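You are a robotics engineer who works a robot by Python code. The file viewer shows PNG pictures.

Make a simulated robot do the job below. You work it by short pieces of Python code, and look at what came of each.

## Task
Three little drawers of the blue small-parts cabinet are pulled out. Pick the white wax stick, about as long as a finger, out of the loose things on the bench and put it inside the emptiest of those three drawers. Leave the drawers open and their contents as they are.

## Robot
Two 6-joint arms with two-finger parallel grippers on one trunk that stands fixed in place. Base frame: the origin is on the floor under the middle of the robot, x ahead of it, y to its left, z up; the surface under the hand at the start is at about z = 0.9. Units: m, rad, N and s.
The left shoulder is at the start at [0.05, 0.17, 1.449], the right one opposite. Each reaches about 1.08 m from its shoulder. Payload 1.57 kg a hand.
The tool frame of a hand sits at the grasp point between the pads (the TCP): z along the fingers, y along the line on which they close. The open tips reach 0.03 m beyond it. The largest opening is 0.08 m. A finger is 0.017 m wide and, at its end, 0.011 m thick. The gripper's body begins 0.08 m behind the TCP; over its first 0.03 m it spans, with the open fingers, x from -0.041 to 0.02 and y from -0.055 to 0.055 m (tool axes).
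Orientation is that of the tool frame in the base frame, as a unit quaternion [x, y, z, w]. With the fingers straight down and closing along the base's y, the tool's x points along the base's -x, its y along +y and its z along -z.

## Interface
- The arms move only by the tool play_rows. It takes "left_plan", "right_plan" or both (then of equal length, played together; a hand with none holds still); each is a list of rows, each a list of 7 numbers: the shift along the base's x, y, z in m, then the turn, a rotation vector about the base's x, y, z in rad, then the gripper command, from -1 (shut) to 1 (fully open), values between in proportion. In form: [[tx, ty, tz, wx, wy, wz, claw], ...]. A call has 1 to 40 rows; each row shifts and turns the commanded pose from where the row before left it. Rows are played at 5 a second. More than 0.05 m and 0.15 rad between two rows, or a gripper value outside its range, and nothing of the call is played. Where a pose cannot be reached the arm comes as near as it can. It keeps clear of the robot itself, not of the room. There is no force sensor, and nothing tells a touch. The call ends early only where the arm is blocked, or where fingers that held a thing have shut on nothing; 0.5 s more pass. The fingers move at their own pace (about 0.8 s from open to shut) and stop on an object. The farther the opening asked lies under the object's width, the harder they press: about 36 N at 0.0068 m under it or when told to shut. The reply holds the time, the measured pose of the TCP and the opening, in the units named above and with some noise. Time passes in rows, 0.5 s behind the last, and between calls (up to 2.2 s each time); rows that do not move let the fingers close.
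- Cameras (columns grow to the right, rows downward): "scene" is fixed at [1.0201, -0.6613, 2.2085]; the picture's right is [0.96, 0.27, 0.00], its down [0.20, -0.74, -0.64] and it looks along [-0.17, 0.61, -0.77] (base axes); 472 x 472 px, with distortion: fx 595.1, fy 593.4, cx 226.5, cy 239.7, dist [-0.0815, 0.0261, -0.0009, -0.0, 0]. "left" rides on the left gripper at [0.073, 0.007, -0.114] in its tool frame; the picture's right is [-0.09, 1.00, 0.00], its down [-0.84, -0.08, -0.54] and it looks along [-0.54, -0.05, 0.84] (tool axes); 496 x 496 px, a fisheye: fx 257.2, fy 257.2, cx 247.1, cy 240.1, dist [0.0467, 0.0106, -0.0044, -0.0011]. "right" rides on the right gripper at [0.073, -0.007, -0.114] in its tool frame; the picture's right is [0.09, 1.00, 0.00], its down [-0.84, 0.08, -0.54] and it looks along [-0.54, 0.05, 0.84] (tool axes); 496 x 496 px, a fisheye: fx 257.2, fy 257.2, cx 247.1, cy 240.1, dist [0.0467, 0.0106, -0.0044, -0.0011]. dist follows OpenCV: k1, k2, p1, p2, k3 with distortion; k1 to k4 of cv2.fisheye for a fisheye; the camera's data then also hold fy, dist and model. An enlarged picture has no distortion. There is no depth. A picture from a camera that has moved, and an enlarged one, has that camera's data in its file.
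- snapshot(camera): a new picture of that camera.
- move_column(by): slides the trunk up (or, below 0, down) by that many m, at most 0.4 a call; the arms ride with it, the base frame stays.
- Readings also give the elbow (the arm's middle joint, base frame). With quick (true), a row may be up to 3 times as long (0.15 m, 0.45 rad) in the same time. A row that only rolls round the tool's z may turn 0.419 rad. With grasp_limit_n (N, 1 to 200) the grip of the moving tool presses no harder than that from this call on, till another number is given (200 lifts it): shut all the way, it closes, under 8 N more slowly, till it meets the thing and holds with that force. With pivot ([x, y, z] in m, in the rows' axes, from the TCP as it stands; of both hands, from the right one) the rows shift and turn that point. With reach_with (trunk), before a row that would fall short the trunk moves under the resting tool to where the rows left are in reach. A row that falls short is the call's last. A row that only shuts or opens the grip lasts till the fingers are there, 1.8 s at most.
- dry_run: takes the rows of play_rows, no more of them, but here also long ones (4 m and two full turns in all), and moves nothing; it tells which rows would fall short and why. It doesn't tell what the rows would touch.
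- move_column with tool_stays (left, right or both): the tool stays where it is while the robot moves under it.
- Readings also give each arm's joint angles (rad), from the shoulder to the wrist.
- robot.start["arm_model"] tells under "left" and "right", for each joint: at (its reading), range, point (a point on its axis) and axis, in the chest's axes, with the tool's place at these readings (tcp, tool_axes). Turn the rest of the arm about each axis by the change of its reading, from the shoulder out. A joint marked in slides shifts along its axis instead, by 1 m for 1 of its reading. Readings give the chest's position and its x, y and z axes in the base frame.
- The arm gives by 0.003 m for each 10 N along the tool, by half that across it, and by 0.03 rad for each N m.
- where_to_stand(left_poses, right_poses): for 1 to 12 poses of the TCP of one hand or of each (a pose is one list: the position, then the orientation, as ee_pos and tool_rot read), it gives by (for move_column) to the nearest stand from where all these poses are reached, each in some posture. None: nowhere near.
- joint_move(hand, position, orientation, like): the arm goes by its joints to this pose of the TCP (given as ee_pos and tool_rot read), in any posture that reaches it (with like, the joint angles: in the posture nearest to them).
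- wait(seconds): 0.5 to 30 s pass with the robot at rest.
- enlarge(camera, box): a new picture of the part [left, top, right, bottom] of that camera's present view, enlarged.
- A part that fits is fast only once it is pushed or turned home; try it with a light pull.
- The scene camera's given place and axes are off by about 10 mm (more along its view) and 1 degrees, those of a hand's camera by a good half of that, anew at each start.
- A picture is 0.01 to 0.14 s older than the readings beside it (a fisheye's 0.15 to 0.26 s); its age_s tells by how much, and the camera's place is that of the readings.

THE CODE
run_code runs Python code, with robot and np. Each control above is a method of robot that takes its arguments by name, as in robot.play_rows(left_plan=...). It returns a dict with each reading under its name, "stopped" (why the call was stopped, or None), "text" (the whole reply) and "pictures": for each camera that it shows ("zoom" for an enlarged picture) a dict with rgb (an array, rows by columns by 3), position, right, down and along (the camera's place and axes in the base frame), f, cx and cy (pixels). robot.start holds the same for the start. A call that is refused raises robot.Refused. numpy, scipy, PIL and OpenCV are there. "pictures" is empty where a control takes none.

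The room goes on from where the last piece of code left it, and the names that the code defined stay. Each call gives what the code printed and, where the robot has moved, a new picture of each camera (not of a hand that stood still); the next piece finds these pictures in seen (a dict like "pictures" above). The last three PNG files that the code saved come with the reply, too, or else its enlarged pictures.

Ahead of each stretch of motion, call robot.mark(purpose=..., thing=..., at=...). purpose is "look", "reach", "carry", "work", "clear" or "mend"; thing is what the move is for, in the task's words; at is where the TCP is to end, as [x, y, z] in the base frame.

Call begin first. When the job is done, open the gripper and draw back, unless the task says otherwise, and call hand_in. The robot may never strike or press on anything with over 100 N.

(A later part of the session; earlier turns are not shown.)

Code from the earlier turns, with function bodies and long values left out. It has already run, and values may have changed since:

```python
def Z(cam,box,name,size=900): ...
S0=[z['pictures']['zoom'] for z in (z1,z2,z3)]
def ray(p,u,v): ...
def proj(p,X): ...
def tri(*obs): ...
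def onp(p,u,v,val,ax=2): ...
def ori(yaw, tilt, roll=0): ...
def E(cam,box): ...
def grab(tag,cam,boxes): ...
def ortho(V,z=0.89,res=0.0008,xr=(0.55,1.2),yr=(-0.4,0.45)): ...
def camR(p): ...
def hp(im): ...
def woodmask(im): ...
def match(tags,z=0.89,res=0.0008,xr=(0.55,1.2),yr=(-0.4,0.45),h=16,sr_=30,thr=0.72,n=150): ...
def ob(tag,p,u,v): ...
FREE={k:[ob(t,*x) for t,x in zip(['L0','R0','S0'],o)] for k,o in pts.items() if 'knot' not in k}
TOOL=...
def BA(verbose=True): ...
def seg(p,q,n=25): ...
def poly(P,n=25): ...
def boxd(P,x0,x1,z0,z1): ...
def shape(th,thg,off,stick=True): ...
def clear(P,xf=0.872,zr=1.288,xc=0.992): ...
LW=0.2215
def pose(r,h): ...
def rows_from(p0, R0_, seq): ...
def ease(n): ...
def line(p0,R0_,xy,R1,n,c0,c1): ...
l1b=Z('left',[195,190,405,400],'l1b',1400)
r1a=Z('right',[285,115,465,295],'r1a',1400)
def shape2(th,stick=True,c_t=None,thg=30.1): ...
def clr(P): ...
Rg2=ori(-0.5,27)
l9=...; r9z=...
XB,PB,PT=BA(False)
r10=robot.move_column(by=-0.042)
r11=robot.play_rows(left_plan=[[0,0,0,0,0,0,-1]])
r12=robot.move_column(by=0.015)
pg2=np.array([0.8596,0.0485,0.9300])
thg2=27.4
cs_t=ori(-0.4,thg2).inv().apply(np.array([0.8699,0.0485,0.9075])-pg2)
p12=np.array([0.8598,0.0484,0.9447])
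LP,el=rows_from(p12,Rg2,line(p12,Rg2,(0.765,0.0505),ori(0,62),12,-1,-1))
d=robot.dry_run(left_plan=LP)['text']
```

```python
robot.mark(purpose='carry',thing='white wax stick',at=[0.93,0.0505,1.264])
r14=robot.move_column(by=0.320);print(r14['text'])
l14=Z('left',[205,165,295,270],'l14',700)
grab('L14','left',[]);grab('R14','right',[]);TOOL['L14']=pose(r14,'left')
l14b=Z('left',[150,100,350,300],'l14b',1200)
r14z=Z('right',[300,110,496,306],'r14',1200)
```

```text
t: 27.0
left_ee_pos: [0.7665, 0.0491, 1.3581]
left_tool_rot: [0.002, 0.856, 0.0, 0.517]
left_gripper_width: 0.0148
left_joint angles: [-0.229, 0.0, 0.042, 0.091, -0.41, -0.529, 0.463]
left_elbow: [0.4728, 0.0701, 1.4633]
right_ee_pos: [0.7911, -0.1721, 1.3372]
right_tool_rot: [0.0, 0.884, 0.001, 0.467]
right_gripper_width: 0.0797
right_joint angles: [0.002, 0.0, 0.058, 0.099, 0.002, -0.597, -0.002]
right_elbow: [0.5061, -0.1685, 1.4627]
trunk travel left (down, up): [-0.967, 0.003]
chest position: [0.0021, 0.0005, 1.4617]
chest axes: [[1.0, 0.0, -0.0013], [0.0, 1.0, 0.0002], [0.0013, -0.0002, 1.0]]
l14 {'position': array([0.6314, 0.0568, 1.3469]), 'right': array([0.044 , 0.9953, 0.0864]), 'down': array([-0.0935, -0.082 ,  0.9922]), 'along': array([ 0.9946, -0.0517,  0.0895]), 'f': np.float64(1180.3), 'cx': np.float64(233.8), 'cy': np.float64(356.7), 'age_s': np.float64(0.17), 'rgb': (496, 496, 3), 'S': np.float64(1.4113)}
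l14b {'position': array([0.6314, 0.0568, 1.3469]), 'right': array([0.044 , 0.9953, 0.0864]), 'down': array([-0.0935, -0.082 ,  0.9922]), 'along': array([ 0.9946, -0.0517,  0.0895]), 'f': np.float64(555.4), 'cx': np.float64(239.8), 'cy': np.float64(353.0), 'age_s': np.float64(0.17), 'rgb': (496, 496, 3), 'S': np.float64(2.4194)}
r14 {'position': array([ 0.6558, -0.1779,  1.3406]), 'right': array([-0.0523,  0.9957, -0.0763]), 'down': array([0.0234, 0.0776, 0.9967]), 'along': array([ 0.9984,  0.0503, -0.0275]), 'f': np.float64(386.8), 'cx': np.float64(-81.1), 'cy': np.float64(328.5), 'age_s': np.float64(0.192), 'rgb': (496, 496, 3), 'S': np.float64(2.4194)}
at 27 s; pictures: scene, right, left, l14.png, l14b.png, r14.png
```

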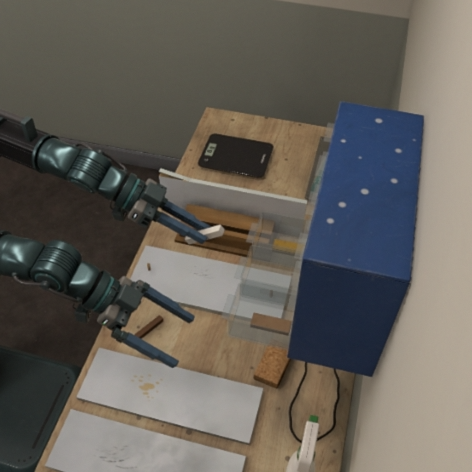

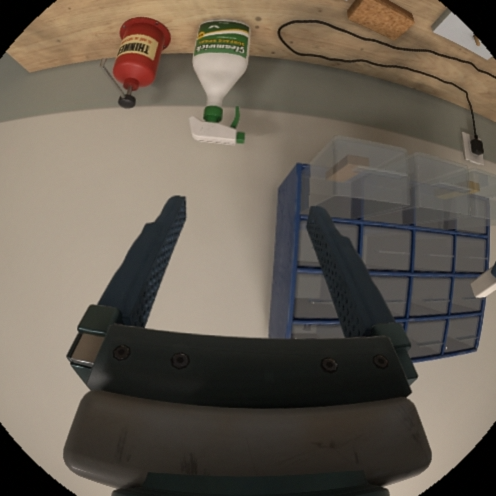

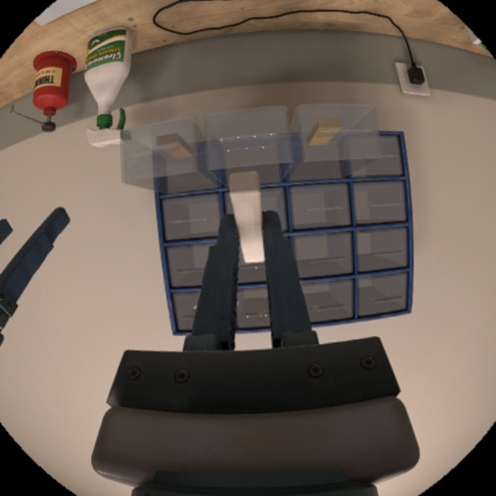

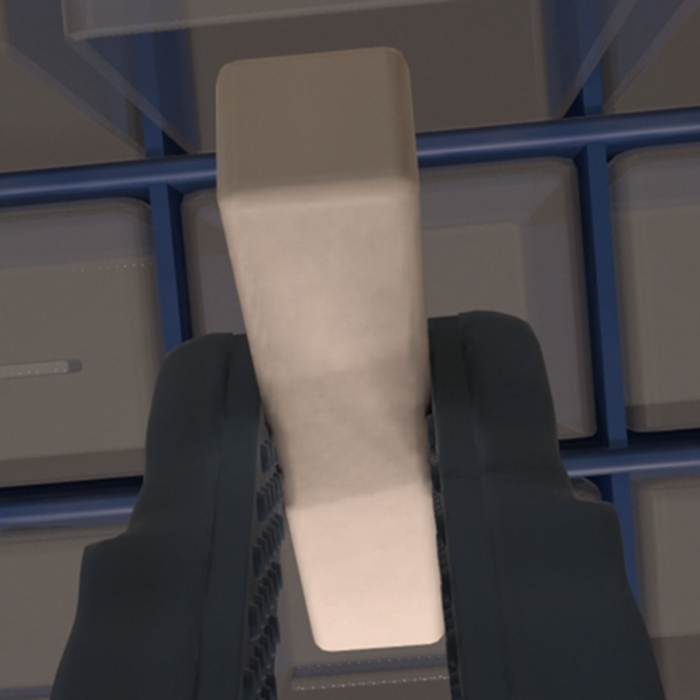

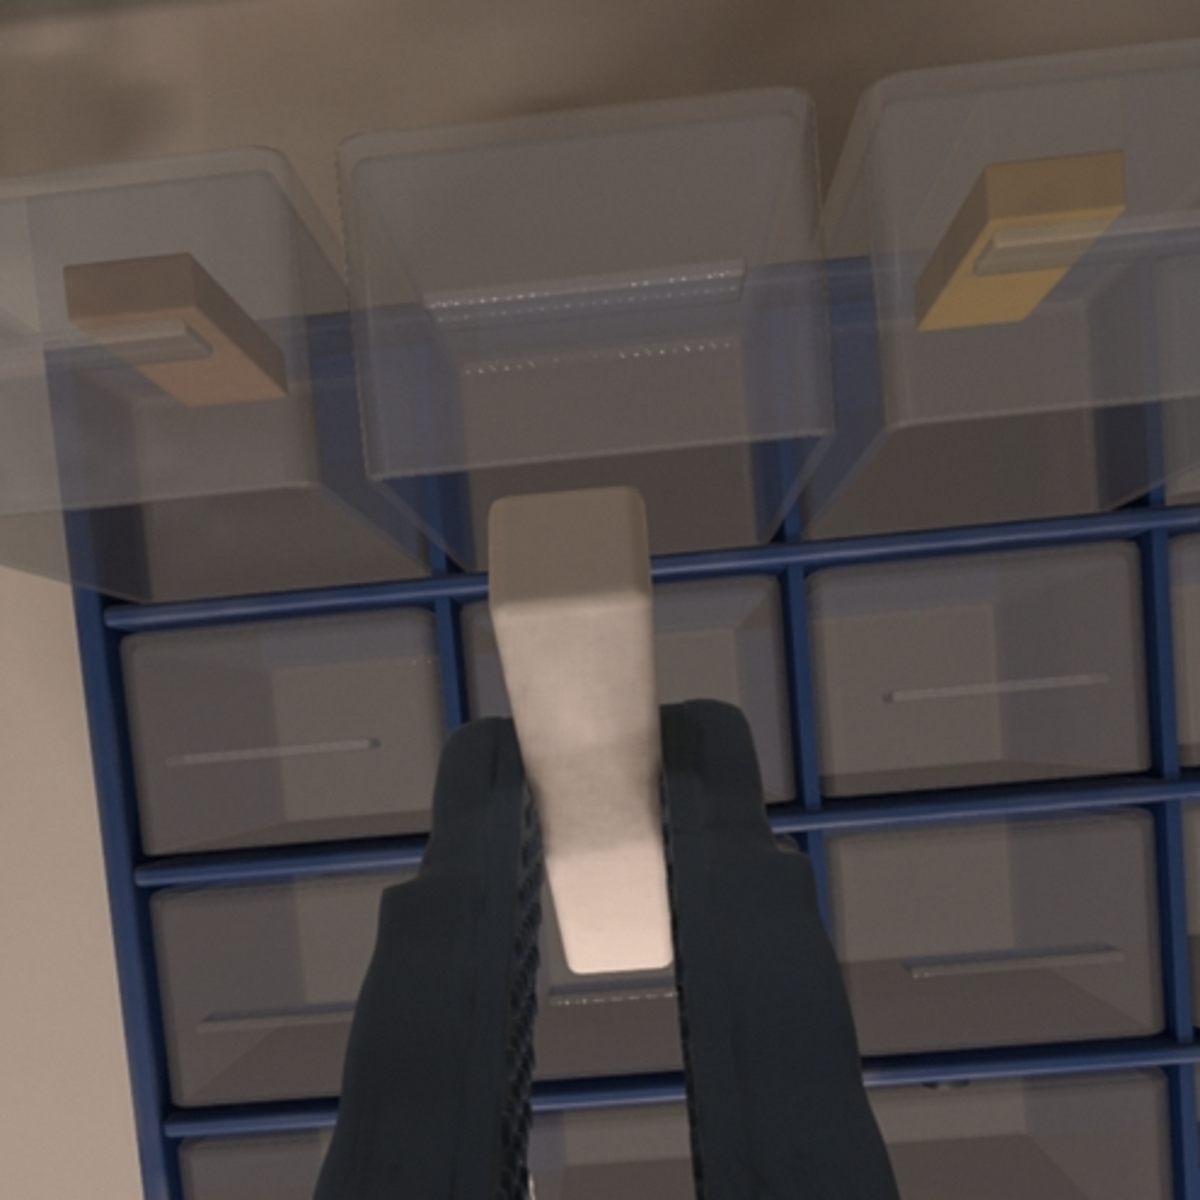

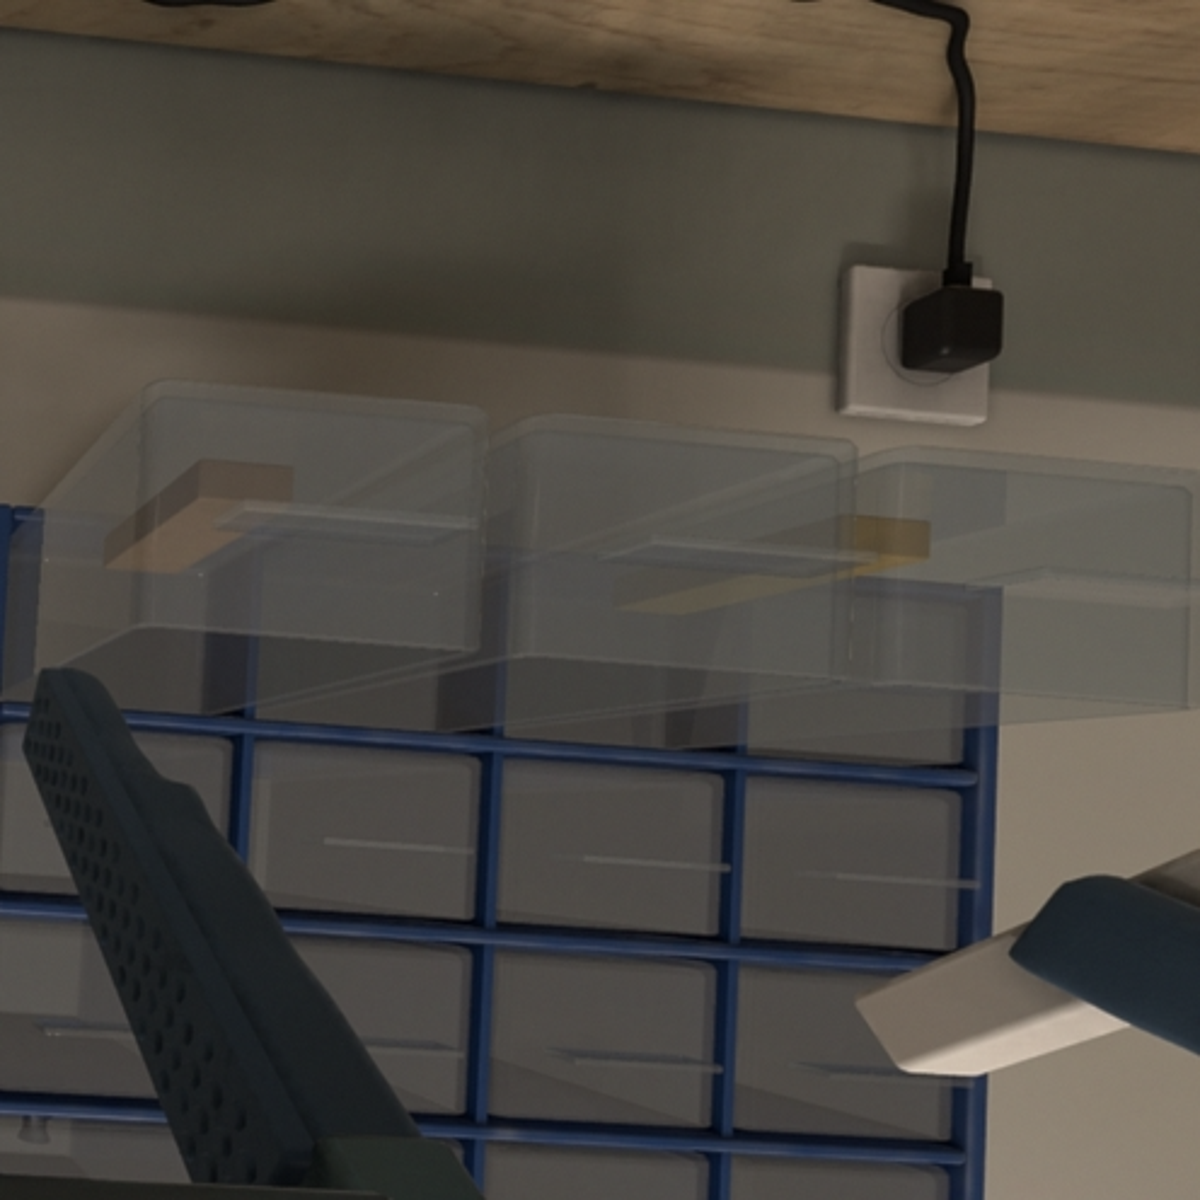

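```python
FREE['brown near -y']+=[ob('L14',l14b,68,319),ob('R14',r14z,198,496)]
FREE['brown near +y']+=[ob('L14',l14b,194,306),ob('R14',r14z,292,503)]
FREE['brown far -y']+=[ob('L14',l14b,187,407),ob('R14',r14z,104,567)]
FREE['brown far +y']+=[ob('L14',l14b,288,397),ob('R14',r14z,181,573)]
FREE['brown near -y bottom']+=[ob('L14',l14b,63,267),ob('R14',r14z,199,459)]
FREE['yellow near +y bottom']=[ob('L14',l14b,1124,150),ob('R14',r14z,930,520),ob('L1',l1b,843,476)]
FREE['yellow near +y']=[ob('L14',l14b,1126,206),ob('R14',r14z,930,558),ob('L1',l1b,857,530),ob('S0',S0[2],397,387)]
FREE['rail1 -y']+=[ob('L14',l14b,104,617)]
FREE['rail2 -y']+=[ob('L14',l14b,135,877)]
FREE['rail1 +y']+=[ob('R14',r14z,977,778)]
FREE['socket']+=[ob('R14',r14z,851,265)]
FREE['h2 -y']+=[ob('L14',l14b,425,308),ob('R14',r14z,650,547)]
FREE['d2 rim -y']=[ob('L14',l14b,374,477),ob('R14',r14z,526,653)]
FREE['d2 rim +y']=[ob('L14',l14b,828,432),ob('R14',r14z,850,678)]
FREE['up h3 +y']=[ob('L14',l14b,1108,678),ob('R14',r14z,731,868),ob('R1',r1a,1151,1140)]
FREE['up h3 -y']=[ob('L14',l14b,895,696),ob('R14',r14z,584,859),ob('R1',r1a,933,1126)]
FREE['stick far -y top']=[ob('L14',l14b,570,976),ob('R14',r14z,897,1072)]
FREE['stick far +y top']=[ob('L14',l14b,672,967),ob('R14',r14z,976,1077)]
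XB,PB,PT=BA(False)
for k in ['brown near -y bottom','yellow near +y bottom','h2 -y','d2 rim -y','d2 rim +y','up h3 +y','up h3 -y','stick far -y top','stick far +y top','rail1 -y']: print(k,PT[k])
p14,R14=pose(r14,'left')
print('model far top',p14+R14.apply(cs_t+ori(0,thg2).inv().apply([0.042,0,0.0075])))
th14=np.degrees(np.arccos(-R14.apply([0,0,1])[2]));zw=1.3583+LW*np.cos(np.radians(th14));print(th14,zw)
for th in (62,61,60,58,56,54,52,50,48,46,42,38,34,30,27):
    z=zw-LW*np.cos(np.radians(th));P=shape2(th,thg=thg2)
    print(th,round(z,4),round(P[:,1].min()+z,4),' '.join(f'{x:.3f}:{clr(P+[x,z])*1e3:3.0f}' for x in [.85,.86,.87,.88,.885,.89,.895,.90,.905,.91,.915,.92,.925,.93,.94]))
```

```text
brown near -y bottom [ 0.9081 -0.0599  1.2324]
yellow near +y bottom [0.9091 0.1628 1.2318]
h2 -y [0.8548 0.0233 1.2661]
d2 rim -y [0.8719 0.009  1.2897]
d2 rim +y [0.8711 0.0934 1.2899]
up h3 +y [0.9738 0.1757 1.3381]
up h3 -y [0.9759 0.1214 1.3382]
stick far -y top [0.8179 0.0412 1.3772]
stick far +y top [0.8175 0.0567 1.3771]
rail1 -y [ 0.9898 -0.0925  1.2969]
model far top [0.818  0.049  1.3757]
62.26145987925737 1.461394406762204
62 1.3574 1.3116 0.850: 38 0.860: 32 0.870: 27 0.880: 24 0.885: 24 0.890: 25 0.895: 27 0.900: 24 0.905: 22 0.910: 19 0.915: 14 0.920:  9 0.925:  4 0.930: -1 0.940:-11
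61 1.354 1.3107 0.850: 35 0.860: 30 0.870: 24 0.880: 21 0.885: 21 0.890: 22 0.895: 24 0.900: 21 0.905: 18 0.910: 15 0.915: 12 0.920:  8 0.925:  3 0.930: -2 0.940:-12
60 1.3506 1.308 0.850: 33 0.860: 27 0.870: 22 0.880: 18 0.885: 18 0.890: 19 0.895: 20 0.900: 17 0.905: 14 0.910: 12 0.915:  9 0.920:  6 0.925:  3 0.930: -2 0.940:-12
58 1.344 1.3018 0.850: 27 0.860: 22 0.870: 17 0.880: 12 0.885: 12 0.890: 12 0.895: 14 0.900: 13 0.905:  8 0.910:  4 0.915:  2 0.920: -0 0.925: -2 0.930: -2 0.940:-12
56 1.3375 1.2958 0.850: 22 0.860: 17 0.870: 12 0.880:  8 0.885:  6 0.890:  6 0.895:  9 0.900: 13 0.905:  8 0.910:  3 0.915: -1 0.920: -2 0.925: -2 0.930: -2 0.940:-12
54 1.3312 1.29 0.850: 16 0.860: 12 0.870:  8 0.880:  3 0.885:  1 0.890:  0 0.895:  5 0.900:  9 0.905: 11 0.910:  7 0.915:  3 0.920: -1 0.925: -2 0.930: -2 0.940:-12
52 1.325 1.2843 0.850: 10 0.860:  7 0.870:  3 0.880: -1 0.885: -1 0.890: -1 0.895:  1 0.900:  6 0.905: 10 0.910: 10 0.915:  6 0.920:  5 0.925:  4 0.930: -1 0.940:-11
50 1.319 1.2789 0.850:  5 0.860:  2 0.870: -1 0.880: -1 0.885: -1 0.890: -1 0.895: -1 0.900:  2 0.905:  7 0.910: 12 0.915: 13 0.920:  9 0.925:  4 0.930: -1 0.940:-11
48 1.3132 1.2738 0.850: -0 0.860: -1 0.870: -1 0.880: -1 0.885: -1 0.890: -1 0.895: -1 0.900:  1 0.905:  6 0.910: 11 0.915: 14 0.920:  9 0.925:  4 0.930: -1 0.940:-11
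46 1.3075 1.2688 0.850: -1 0.860: -1 0.870: -1 0.880: -1 0.885: -1 0.890: -1 0.895: -1 0.900: -0 0.905:  5 0.910: 10 0.915: 14 0.920:  9 0.925:  4 0.930: -1 0.940: -8
42 1.2968 1.2596 0.850: -1 0.860: -2 0.870: -2 0.880: -1 0.885: -2 0.890: -2 0.895: -2 0.900: -1 0.905:  3 0.910:  8 0.915: 13 0.920: 13 0.925:  8 0.930:  4 0.940: -3
38 1.2869 1.2514 0.850: -2 0.860: -2 0.870: -1 0.880: -1 0.885: -2 0.890: -2 0.895: -2 0.900: -1 0.905:  2 0.910:  7 0.915: 12 0.920: 17 0.925: 15 0.930: 12 0.940: 10
34 1.2778 1.2443 0.850: -2 0.860: -2 0.870: -2 0.880: -1 0.885: -1 0.890: -1 0.895: -1 0.900: -1 0.905:  0 0.910:  5 0.915: 10 0.920: 15 0.925: 20 0.930: 24 0.940: 23
30 1.2696 1.2381 0.850: -2 0.860: -1 0.870: -2 0.880: -1 0.885: -1 0.890: -1 0.895: -1 0.900: -1 0.905: -1 0.910:  4 0.915:  9 0.920: 14 0.925: 19 0.930: 24 0.940: 34
27 1.264 1.2334 0.850: -2 0.860: -2 0.870: -1 0.880: -1 0.885: -1 0.890: -1 0.895: -1 0.900: -1 0.905: -1 0.910:  3 0.915:  8 0.920: 13 0.925: 18 0.930: 23 0.940: 32
at 27 s; pictures: none, as the robot has not moved
```

```python
path=[(62.26,.772),(62.26,.787),(62.26,.808),(62.26,.831),(62.2,.852),(61.9,.869),(61.3,.882),(60.2,.891),(58.5,.896),(56.5,.899),(54.5,.9025),(52.5,.9065),(50.3,.911),(47.8,.9138),(45,.9155),(42,.9175),(39,.9203),(36,.924),(33.2,.9275),(30.8,.930),(29,.9313),(27.8,.9319),(27.2,.932),(27.0,.932)]
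print([round(clr(shape2(t,thg=thg2)+[x,zw-LW*np.cos(np.radians(t))])*1e3) for t,x in path])
p0=np.array([0.7658,0.0490,1.3583])
seq=[((x,0.049+0.002*min(1,(i+1)/6)),ori(0,t),-1) for i,(t,x) in enumerate(path)]
LP,el=rows_from(p0,ori(0,62.26),seq)
d=robot.dry_run(left_plan=LP)['text'];print(el,d)
if 'every row is in reach' in d:
    robot.mark(purpose='carry',thing='white wax stick',at=[0.932,0.051,1.264])
    r15=robot.play_rows(left_plan=LP);print(r15['text'])
    grab('L15','left',[]);grab('R15','right',[])
    l15=Z('left',[150,130,350,330],'l15',1100)
    r15z=Z('right',[370,135,470,235],'r15',1100)
    s15=Z('scene',[225,235,315,325],'s15',900)
```

```text
[83, 74, 62, 49, 37, 27, 22, 20, 16, 13, 12, 12, 13, 14, 14, 16, 17, 20, 22, 24, 25, 25, 25, 25]
[0.932 0.051 1.264] every row is in reach
t: 32.8
left_ee_pos: [0.9308, 0.0528, 1.2649]
left_tool_rot: [-0.001, 0.972, 0.001, 0.235]
left_gripper_width: 0.0148
left_joint angles: [-0.15, 0.0, 0.169, 0.216, -0.075, -1.101, 0.168]
left_elbow: [0.7295, 0.0662, 1.463]
right_ee_pos: [0.7912, -0.1717, 1.3374]
right_tool_rot: [0.002, 0.885, -0.001, 0.465]
right_gripper_width: 0.0797
right_joint angles: [0.0, 0.0, 0.058, 0.099, 0.002, -0.599, 0.0]
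right_elbow: [0.5056, -0.1691, 1.4635]
left joints allow a turn about the tool's z of: [3.142, -2.793]
trunk travel left (down, up): [-0.967, 0.003]
chest position: [0.0025, -0.0001, 1.4617]
chest axes: [[1.0, 0.0, -0.0016], [0.0, 1.0, 0.0002], [0.0016, -0.0002, 1.0]]
l15 {'position': array([0.8145, 0.0603, 1.3327]), 'right': array([0.0828, 0.9956, 0.0435]), 'down': array([ 0.4989, -0.0792,  0.8631]), 'along': array([ 0.8627, -0.0497, -0.5032]), 'f': np.float64(576.6), 'cx': np.float64(239.8), 'cy': np.float64(275.1), 'age_s': np.float64(0.168), 'rgb': (496, 496, 3), 'S': np.float64(2.2177)}
r15 {'position': array([ 0.6558, -0.1771,  1.3405]), 'right': array([-0.0518,  0.9958, -0.0751]), 'down': array([0.0262, 0.0765, 0.9967]), 'along': array([ 0.9984,  0.0496, -0.03  ]), 'f': np.float64(738.8), 'cx': np.float64(-378.1), 'cy': np.float64(461.7), 'age_s': np.float64(0.19), 'rgb': (496, 496, 3), 'S': np.float64(2.2177)}
s15 {'position': array([ 1.0201, -0.6613,  2.2085]), 'right': array([0.964, 0.266, 0.   ]), 'down': array([ 0.2049, -0.7425, -0.6377]), 'along': array([-0.1697,  0.6147, -0.7703]), 'f': np.float64(3100.9), 'cx': np.float64(8.3), 'cy': np.float64(24.5), 'age_s': np.float64(0.118), 'rgb': (472, 472, 3), 'S': np.float64(1.9068)}
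at 33 s; pictures: scene, left, l15.png, r15.png, s15.png
```

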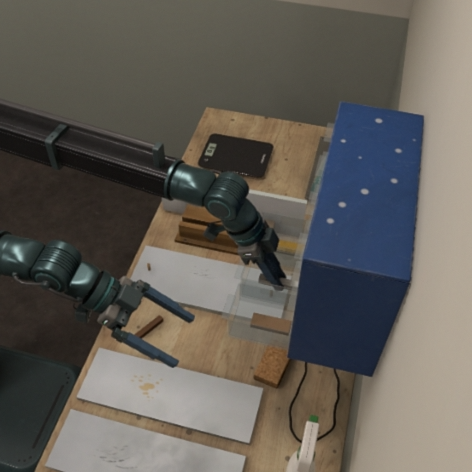

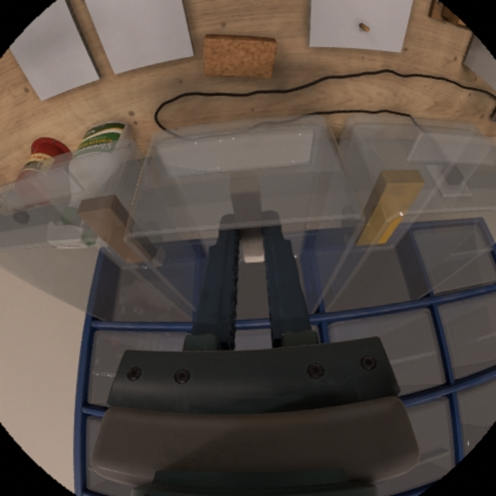

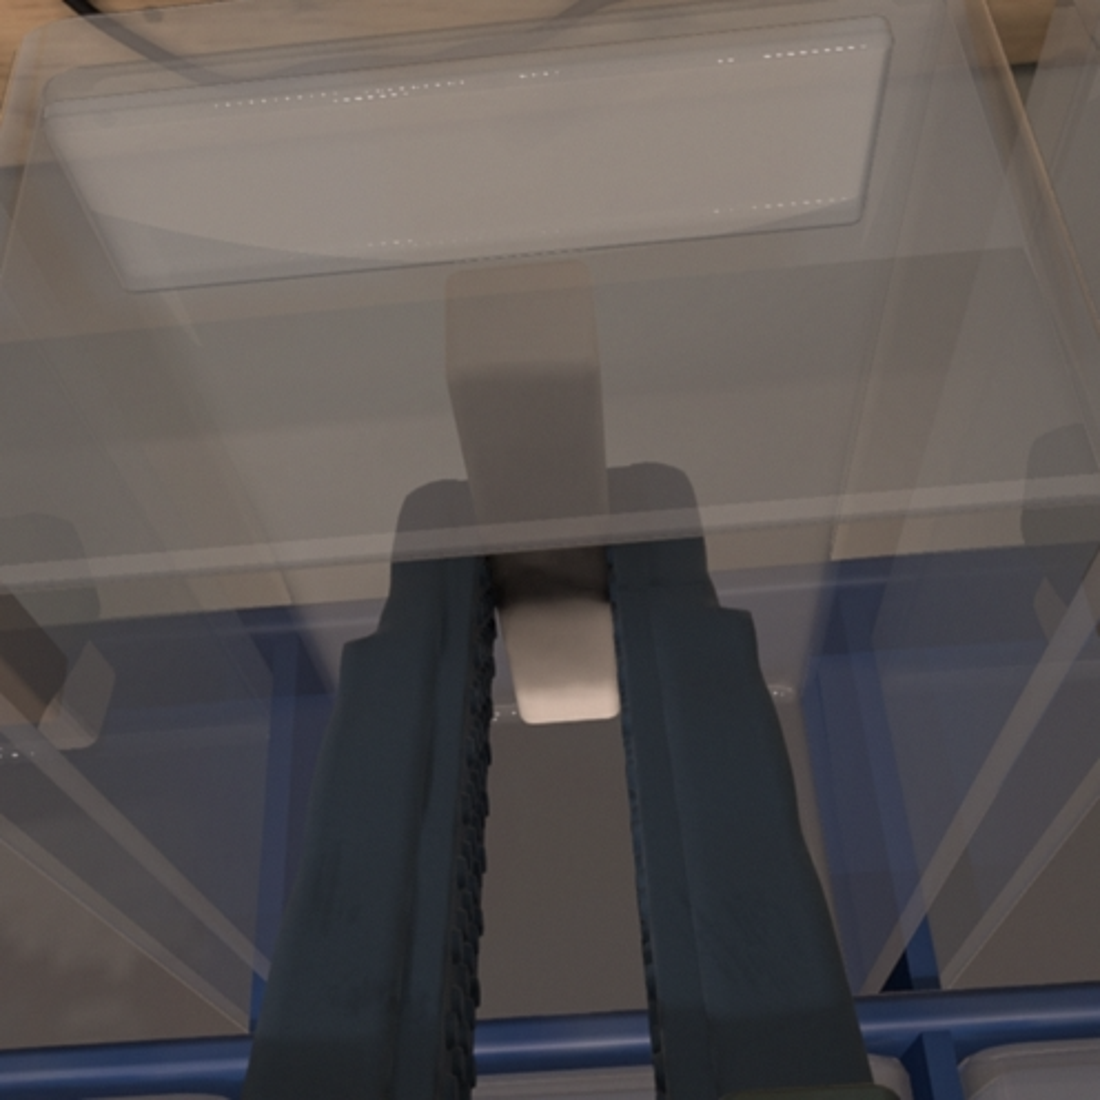

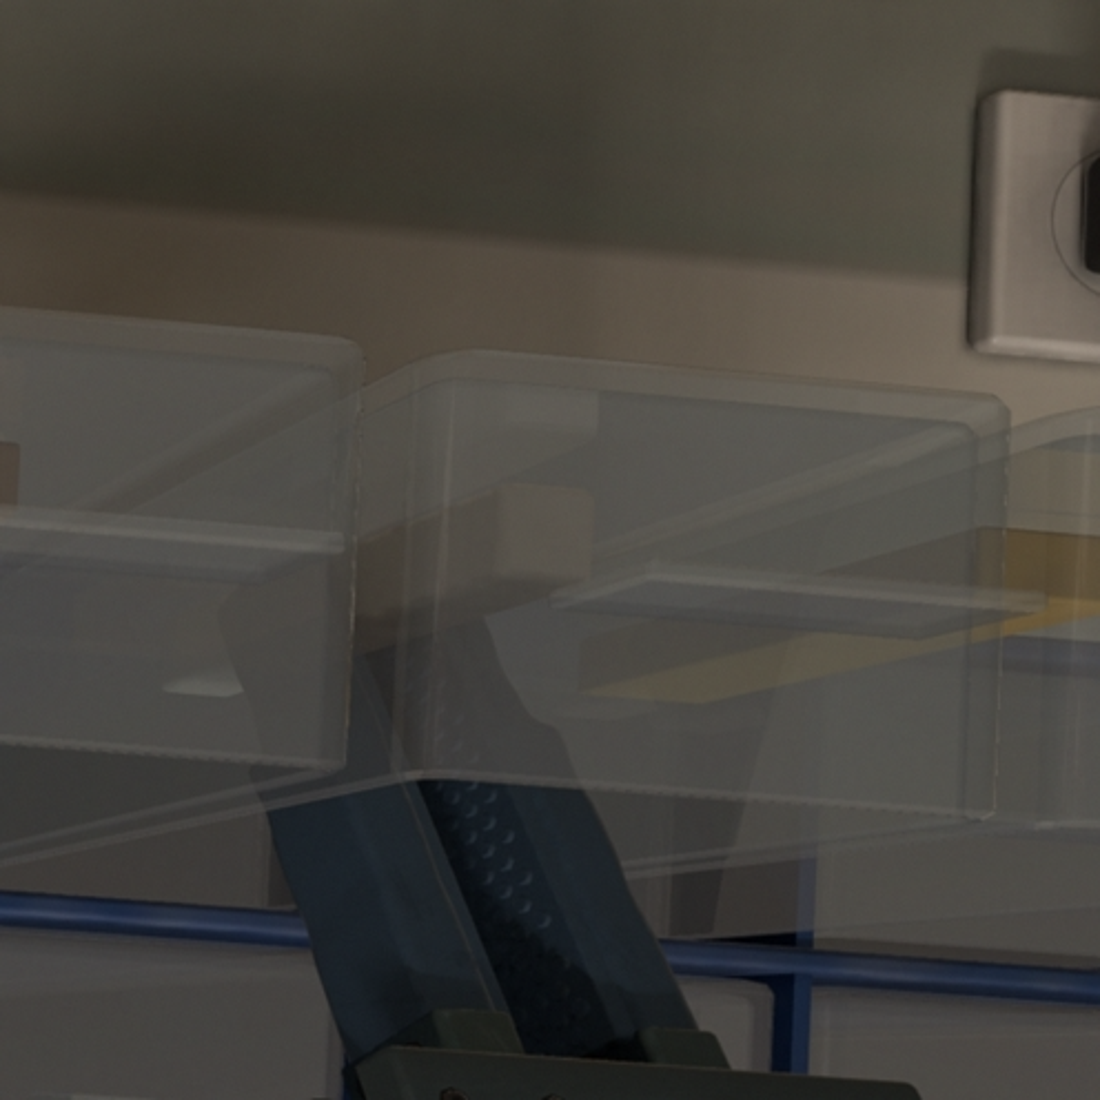

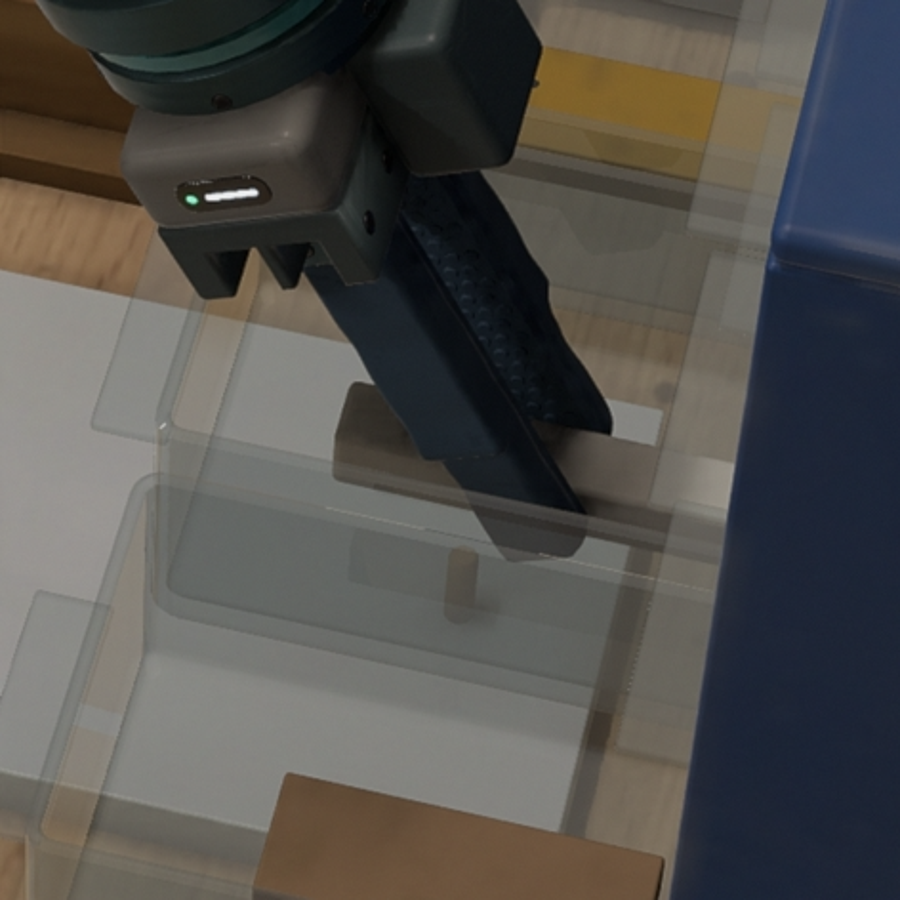

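```python
FREE['socket']+=[ob('R15',r15z,990,88)]
FREE['h2 -y']+=[ob('R15',r15z,645,578),ob('L15',l15,42,120)]
FREE['d2 rim -y']+=[ob('R15',r15z,425,776)]
FREE['d2 rim +y']+=[ob('R15',r15z,992,820)]
FREE['p nr b']=[ob('L15',l15,445,270),ob('R15',r15z,502,482),ob('S0',s15,333,477)]
FREE['p nl b']=[ob('L15',l15,590,256),ob('R15',r15z,593,488)]
FREE['p nr']=[ob('L15',l15,446,378),ob('R15',r15z,496,577),ob('S0',s15,332,441)]
FREE['p nl']=[ob('L15',l15,600,365),ob('S0',s15,352,380)]
FREE['p fr']=[ob('L15',l15,522,725),ob('R15',r15z,162,692)]
XB,PB,PT=BA(False)
for k in ['brown near -y bottom','yellow near +y bottom','h2 -y','p nr b','p nl b','p nr','p nl','p fr']: print(k,PT[k])
out=[(28,.932),(30.5,.9315),(34.5,.930),(39.5,.927),(45,.921),(50,.912),(54,.898),(56.5,.878),(57.5,.853),(57.5,.828),(57.5,.807),(57.5,.794),(57.5,.790)]
print([round(clr(shape2(t,False)+[x,zw-LW*np.cos(np.radians(t))])*1e3) for t,x in out])
```

```text
brown near -y bottom [ 0.9081 -0.0598  1.2324]
yellow near +y bottom [0.909  0.1628 1.2318]
h2 -y [0.8545 0.0237 1.2658]
p nr b [0.8997 0.0446 1.2351]
p nl b [0.9007 0.0603 1.2342]
p nr [0.8996 0.0439 1.2501]
p nl [0.8998 0.0599 1.2498]
p fr [0.9827 0.0444 1.2503]
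[28, 28, 28, 30, 32, 35, 36, 34, 29, 37, 53, 64, 67]
at 33 s; pictures: none, as the robot has not moved
```

```python
p0=np.array([0.9315,0.052,1.2645]);Rp=ori(0,27.2)
LPa,pa=rows_from(p0,Rp,[((0.9315,0.052),ori(0,26.6),-1),((0.9315,0.052),ori(0,26.1),-1)])
out=[(27.2,.9315),(30,.9313),(34.3,.930),(39.5,.927),(45,.921),(50,.912),(54,.898),(56.5,.878),(57.5,.853),(57.5,.825),(57.5,.800),(57.5,.782),(57.5,.775)]
LPb,pb=rows_from(pa,ori(0,26.1),[((x,0.052),ori(0,t),-0.3) for t,x in out])
op=[[0,0,0,0,0,0,-0.3]]
d=robot.dry_run(left_plan=LPa+op+LPb)['text'];print(pa,pb,d)
if 'every row is in reach' in d:
    robot.mark(purpose='carry',thing='white wax stick',at=[float(v) for v in pa])
    r16=robot.play_rows(left_plan=LPa);print(r16['left_ee_pos'],r16['stopped'])
    robot.mark(purpose='clear',thing='white wax stick',at=[float(v) for v in pb])
    r17=robot.play_rows(left_plan=op);print(r17['left_ee_pos'],r17['left_gripper_width'],r17['stopped'])
    if r17['left_gripper_width']>0.024:
        r18=robot.play_rows(left_plan=LPb);print(r18['text'])
    l18=Z('left',[110,90,390,260],'l18',1300)
    s18=Z('scene',[200,190,350,350],'s18',900)
    r18z=Z('right',[370,135,470,235],'r18',1100)
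```

```text
[0.9315 0.052  1.2626] [0.775  0.052  1.3425] every row is in reach
[0.9291, 0.0521, 1.263] None
[0.9294, 0.052, 1.2628] 0.0277 None
t: 38.1
left_ee_pos: [0.7732, 0.0535, 1.3438]
left_tool_rot: [0.0, 0.876, 0.001, 0.482]
left_gripper_width: 0.0277
left_joint angles: [-0.215, 0.0, 0.052, 0.096, -0.325, -0.6, 0.386]
left_elbow: [0.4861, 0.0738, 1.4602]
right_ee_pos: [0.7914, -0.1717, 1.3375]
right_tool_rot: [0.002, 0.885, -0.001, 0.465]
right_gripper_width: 0.0797
right_joint angles: [0.0, 0.0, 0.058, 0.101, 0.002, -0.599, 0.0]
right_elbow: [0.5084, -0.1703, 1.4636]
left joints allow a turn about the tool's z of: [0.0, 0.0]
trunk travel left (down, up): [-0.967, 0.003]
chest position: [0.002, 0.0, 1.4617]
chest axes: [[1.0, 0.0, -0.0013], [0.0, 1.0, 0.0002], [0.0013, -0.0002, 1.0]]
l18 {'position': array([0.6382, 0.0606, 1.3412]), 'right': array([0.0487, 0.9958, 0.0775]), 'down': array([-0.0089, -0.0771,  0.997 ]), 'along': array([ 0.9988, -0.0493,  0.005 ]), 'f': np.float64(371.8), 'cx': np.float64(241.5), 'cy': np.float64(365.5), 'age_s': np.float64(0.167), 'rgb': (496, 496, 3), 'S': np.float64(2.621)}
s18 {'position': array([ 1.0201, -0.6613,  2.2085]), 'right': array([0.964, 0.266, 0.   ]), 'down': array([ 0.2049, -0.7425, -0.6377]), 'along': array([-0.1697,  0.6147, -0.7703]), 'f': np.float64(1740.5), 'cx': np.float64(93.0), 'cy': np.float64(146.1), 'age_s': np.float64(0.117), 'rgb': (472, 472, 3), 'S': np.float64(1.9068)}
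r18 {'position': array([ 0.6559, -0.177 ,  1.3407]), 'right': array([-0.0518,  0.9958, -0.0751]), 'down': array([0.0264, 0.0765, 0.9967]), 'along': array([ 0.9984,  0.0496, -0.0302]), 'f': np.float64(738.8), 'cx': np.float64(-378.1), 'cy': np.float64(461.7), 'age_s': np.float64(0.189), 'rgb': (496, 496, 3), 'S': np.float64(2.2177)}
at 38 s; pictures: scene, left, l18.png, s18.png, r18.png
```

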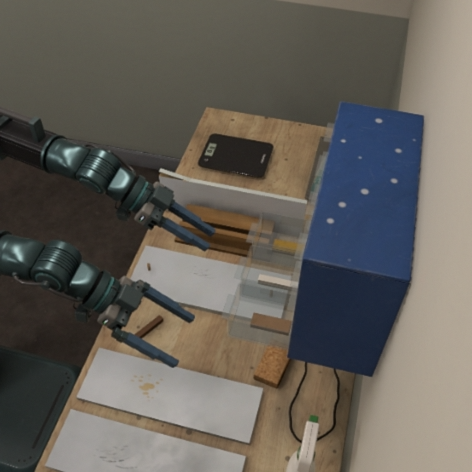

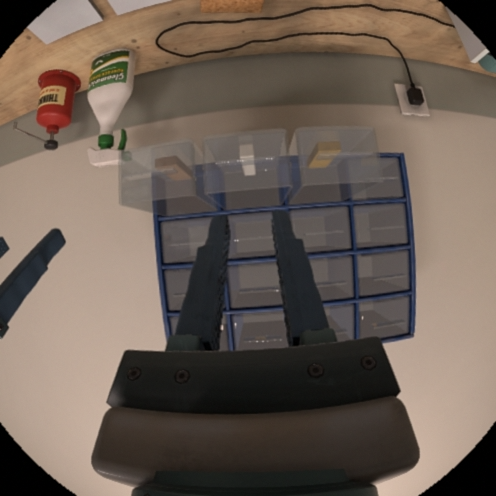

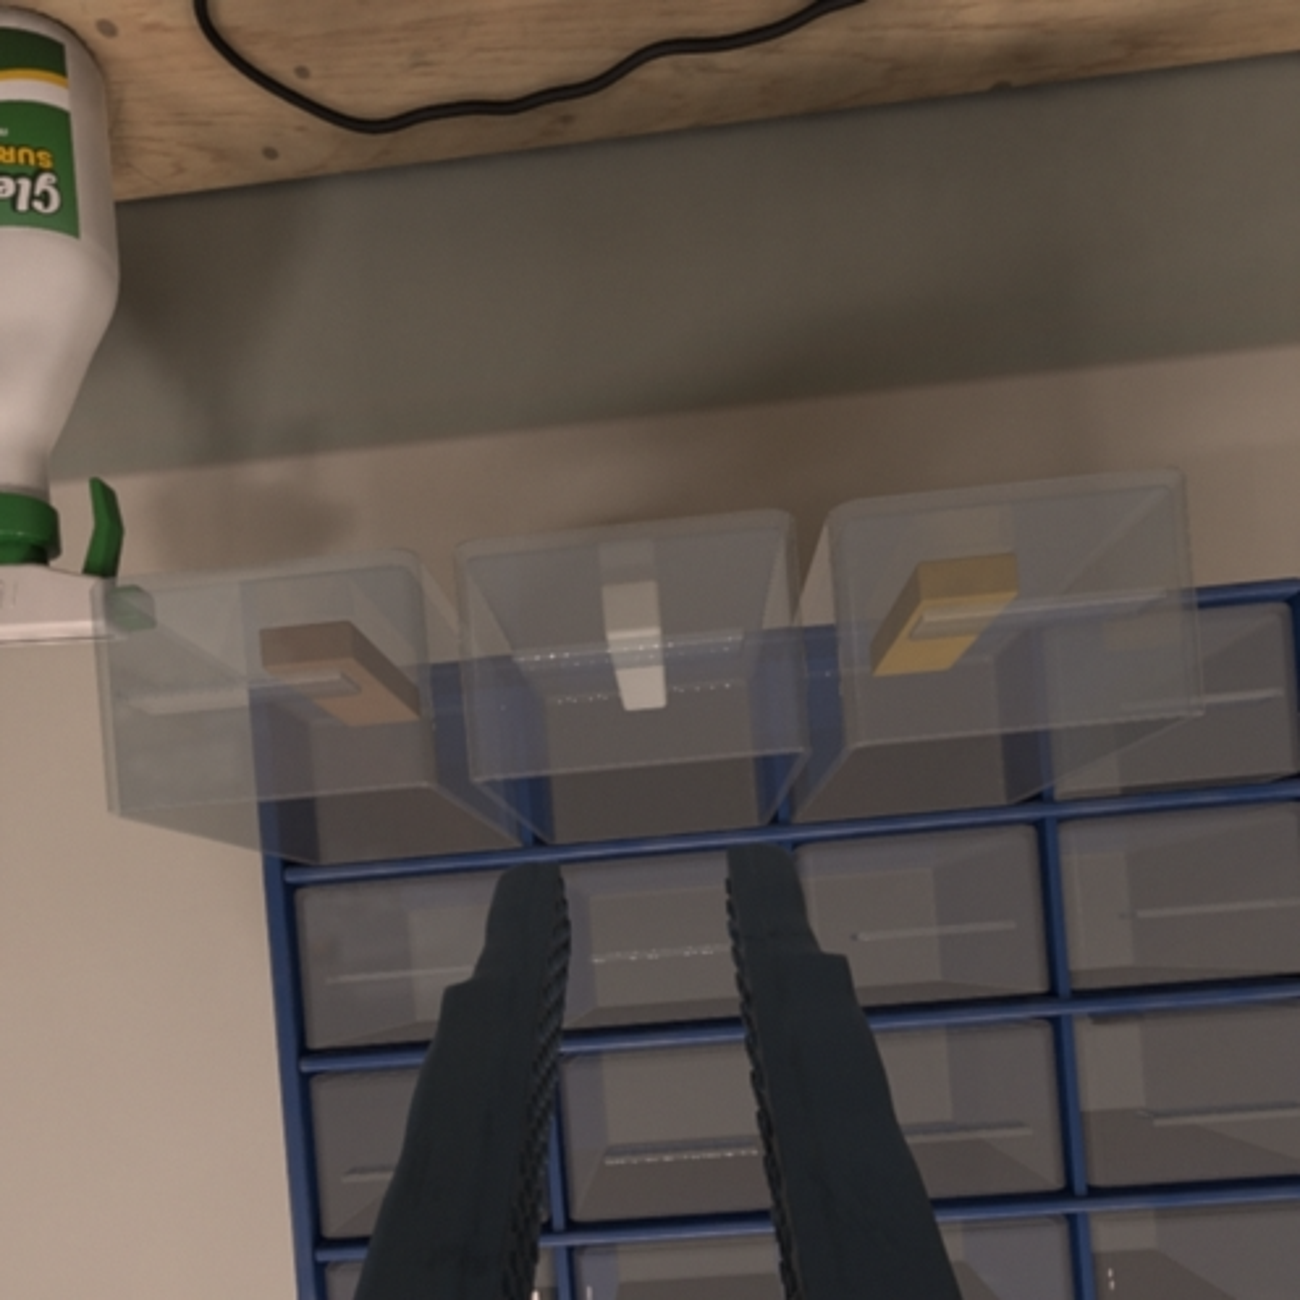

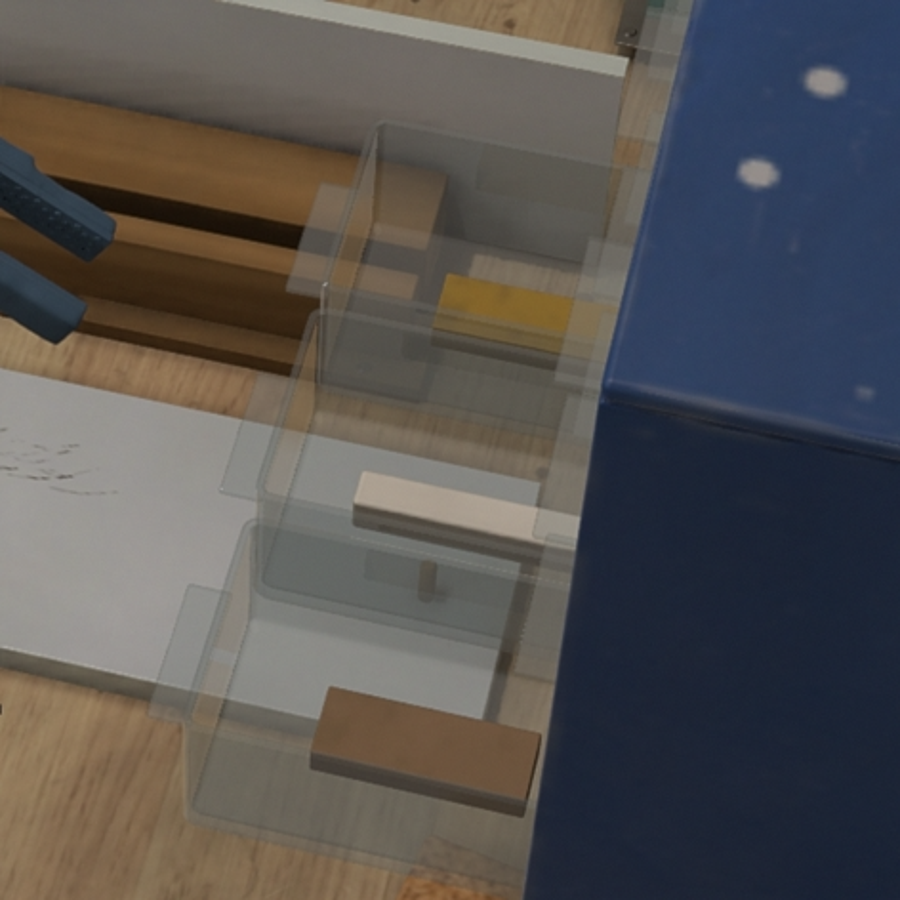

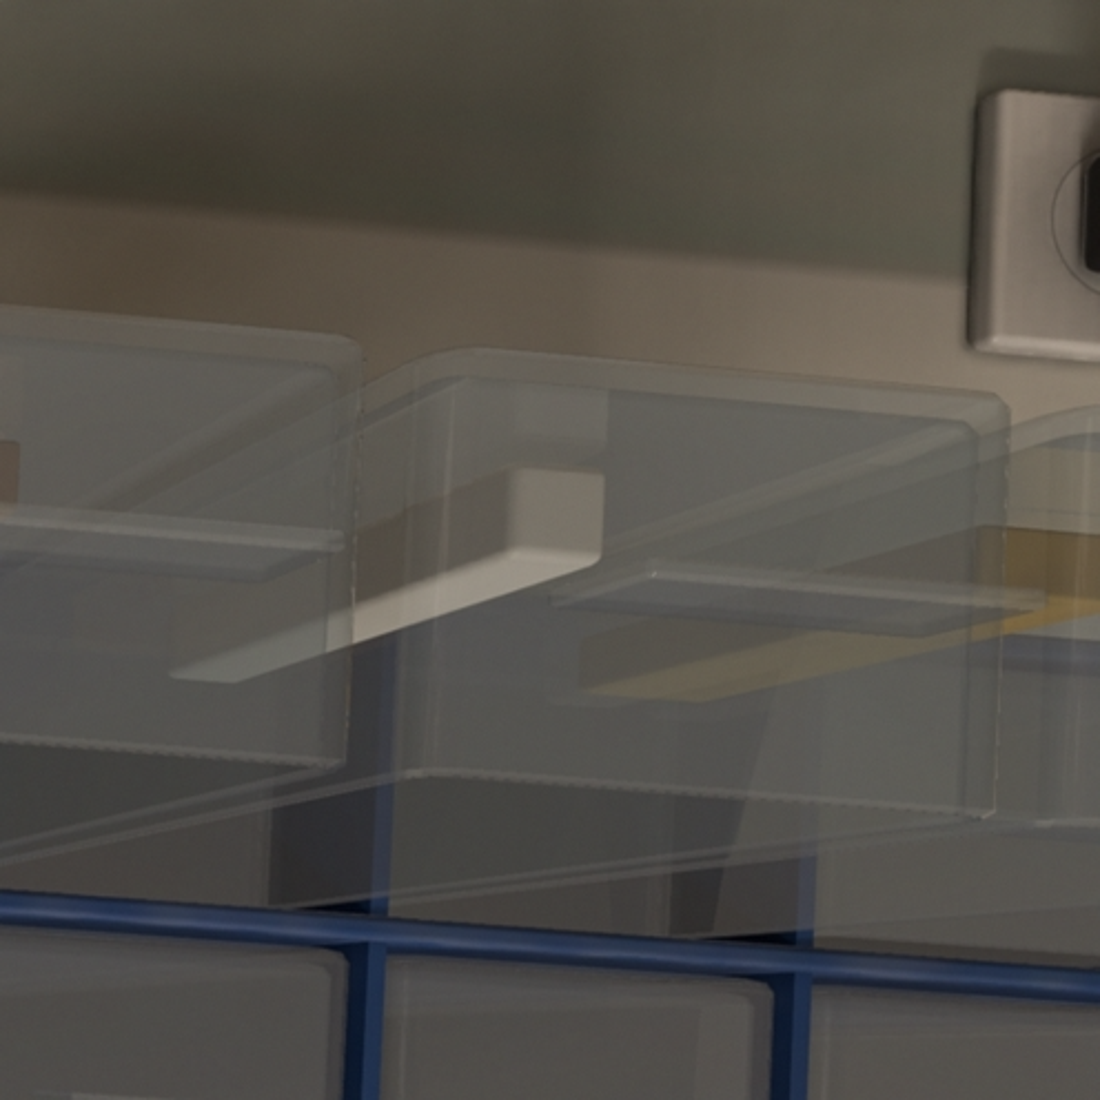

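Request:
hand_in()

```text
Handed in.
```

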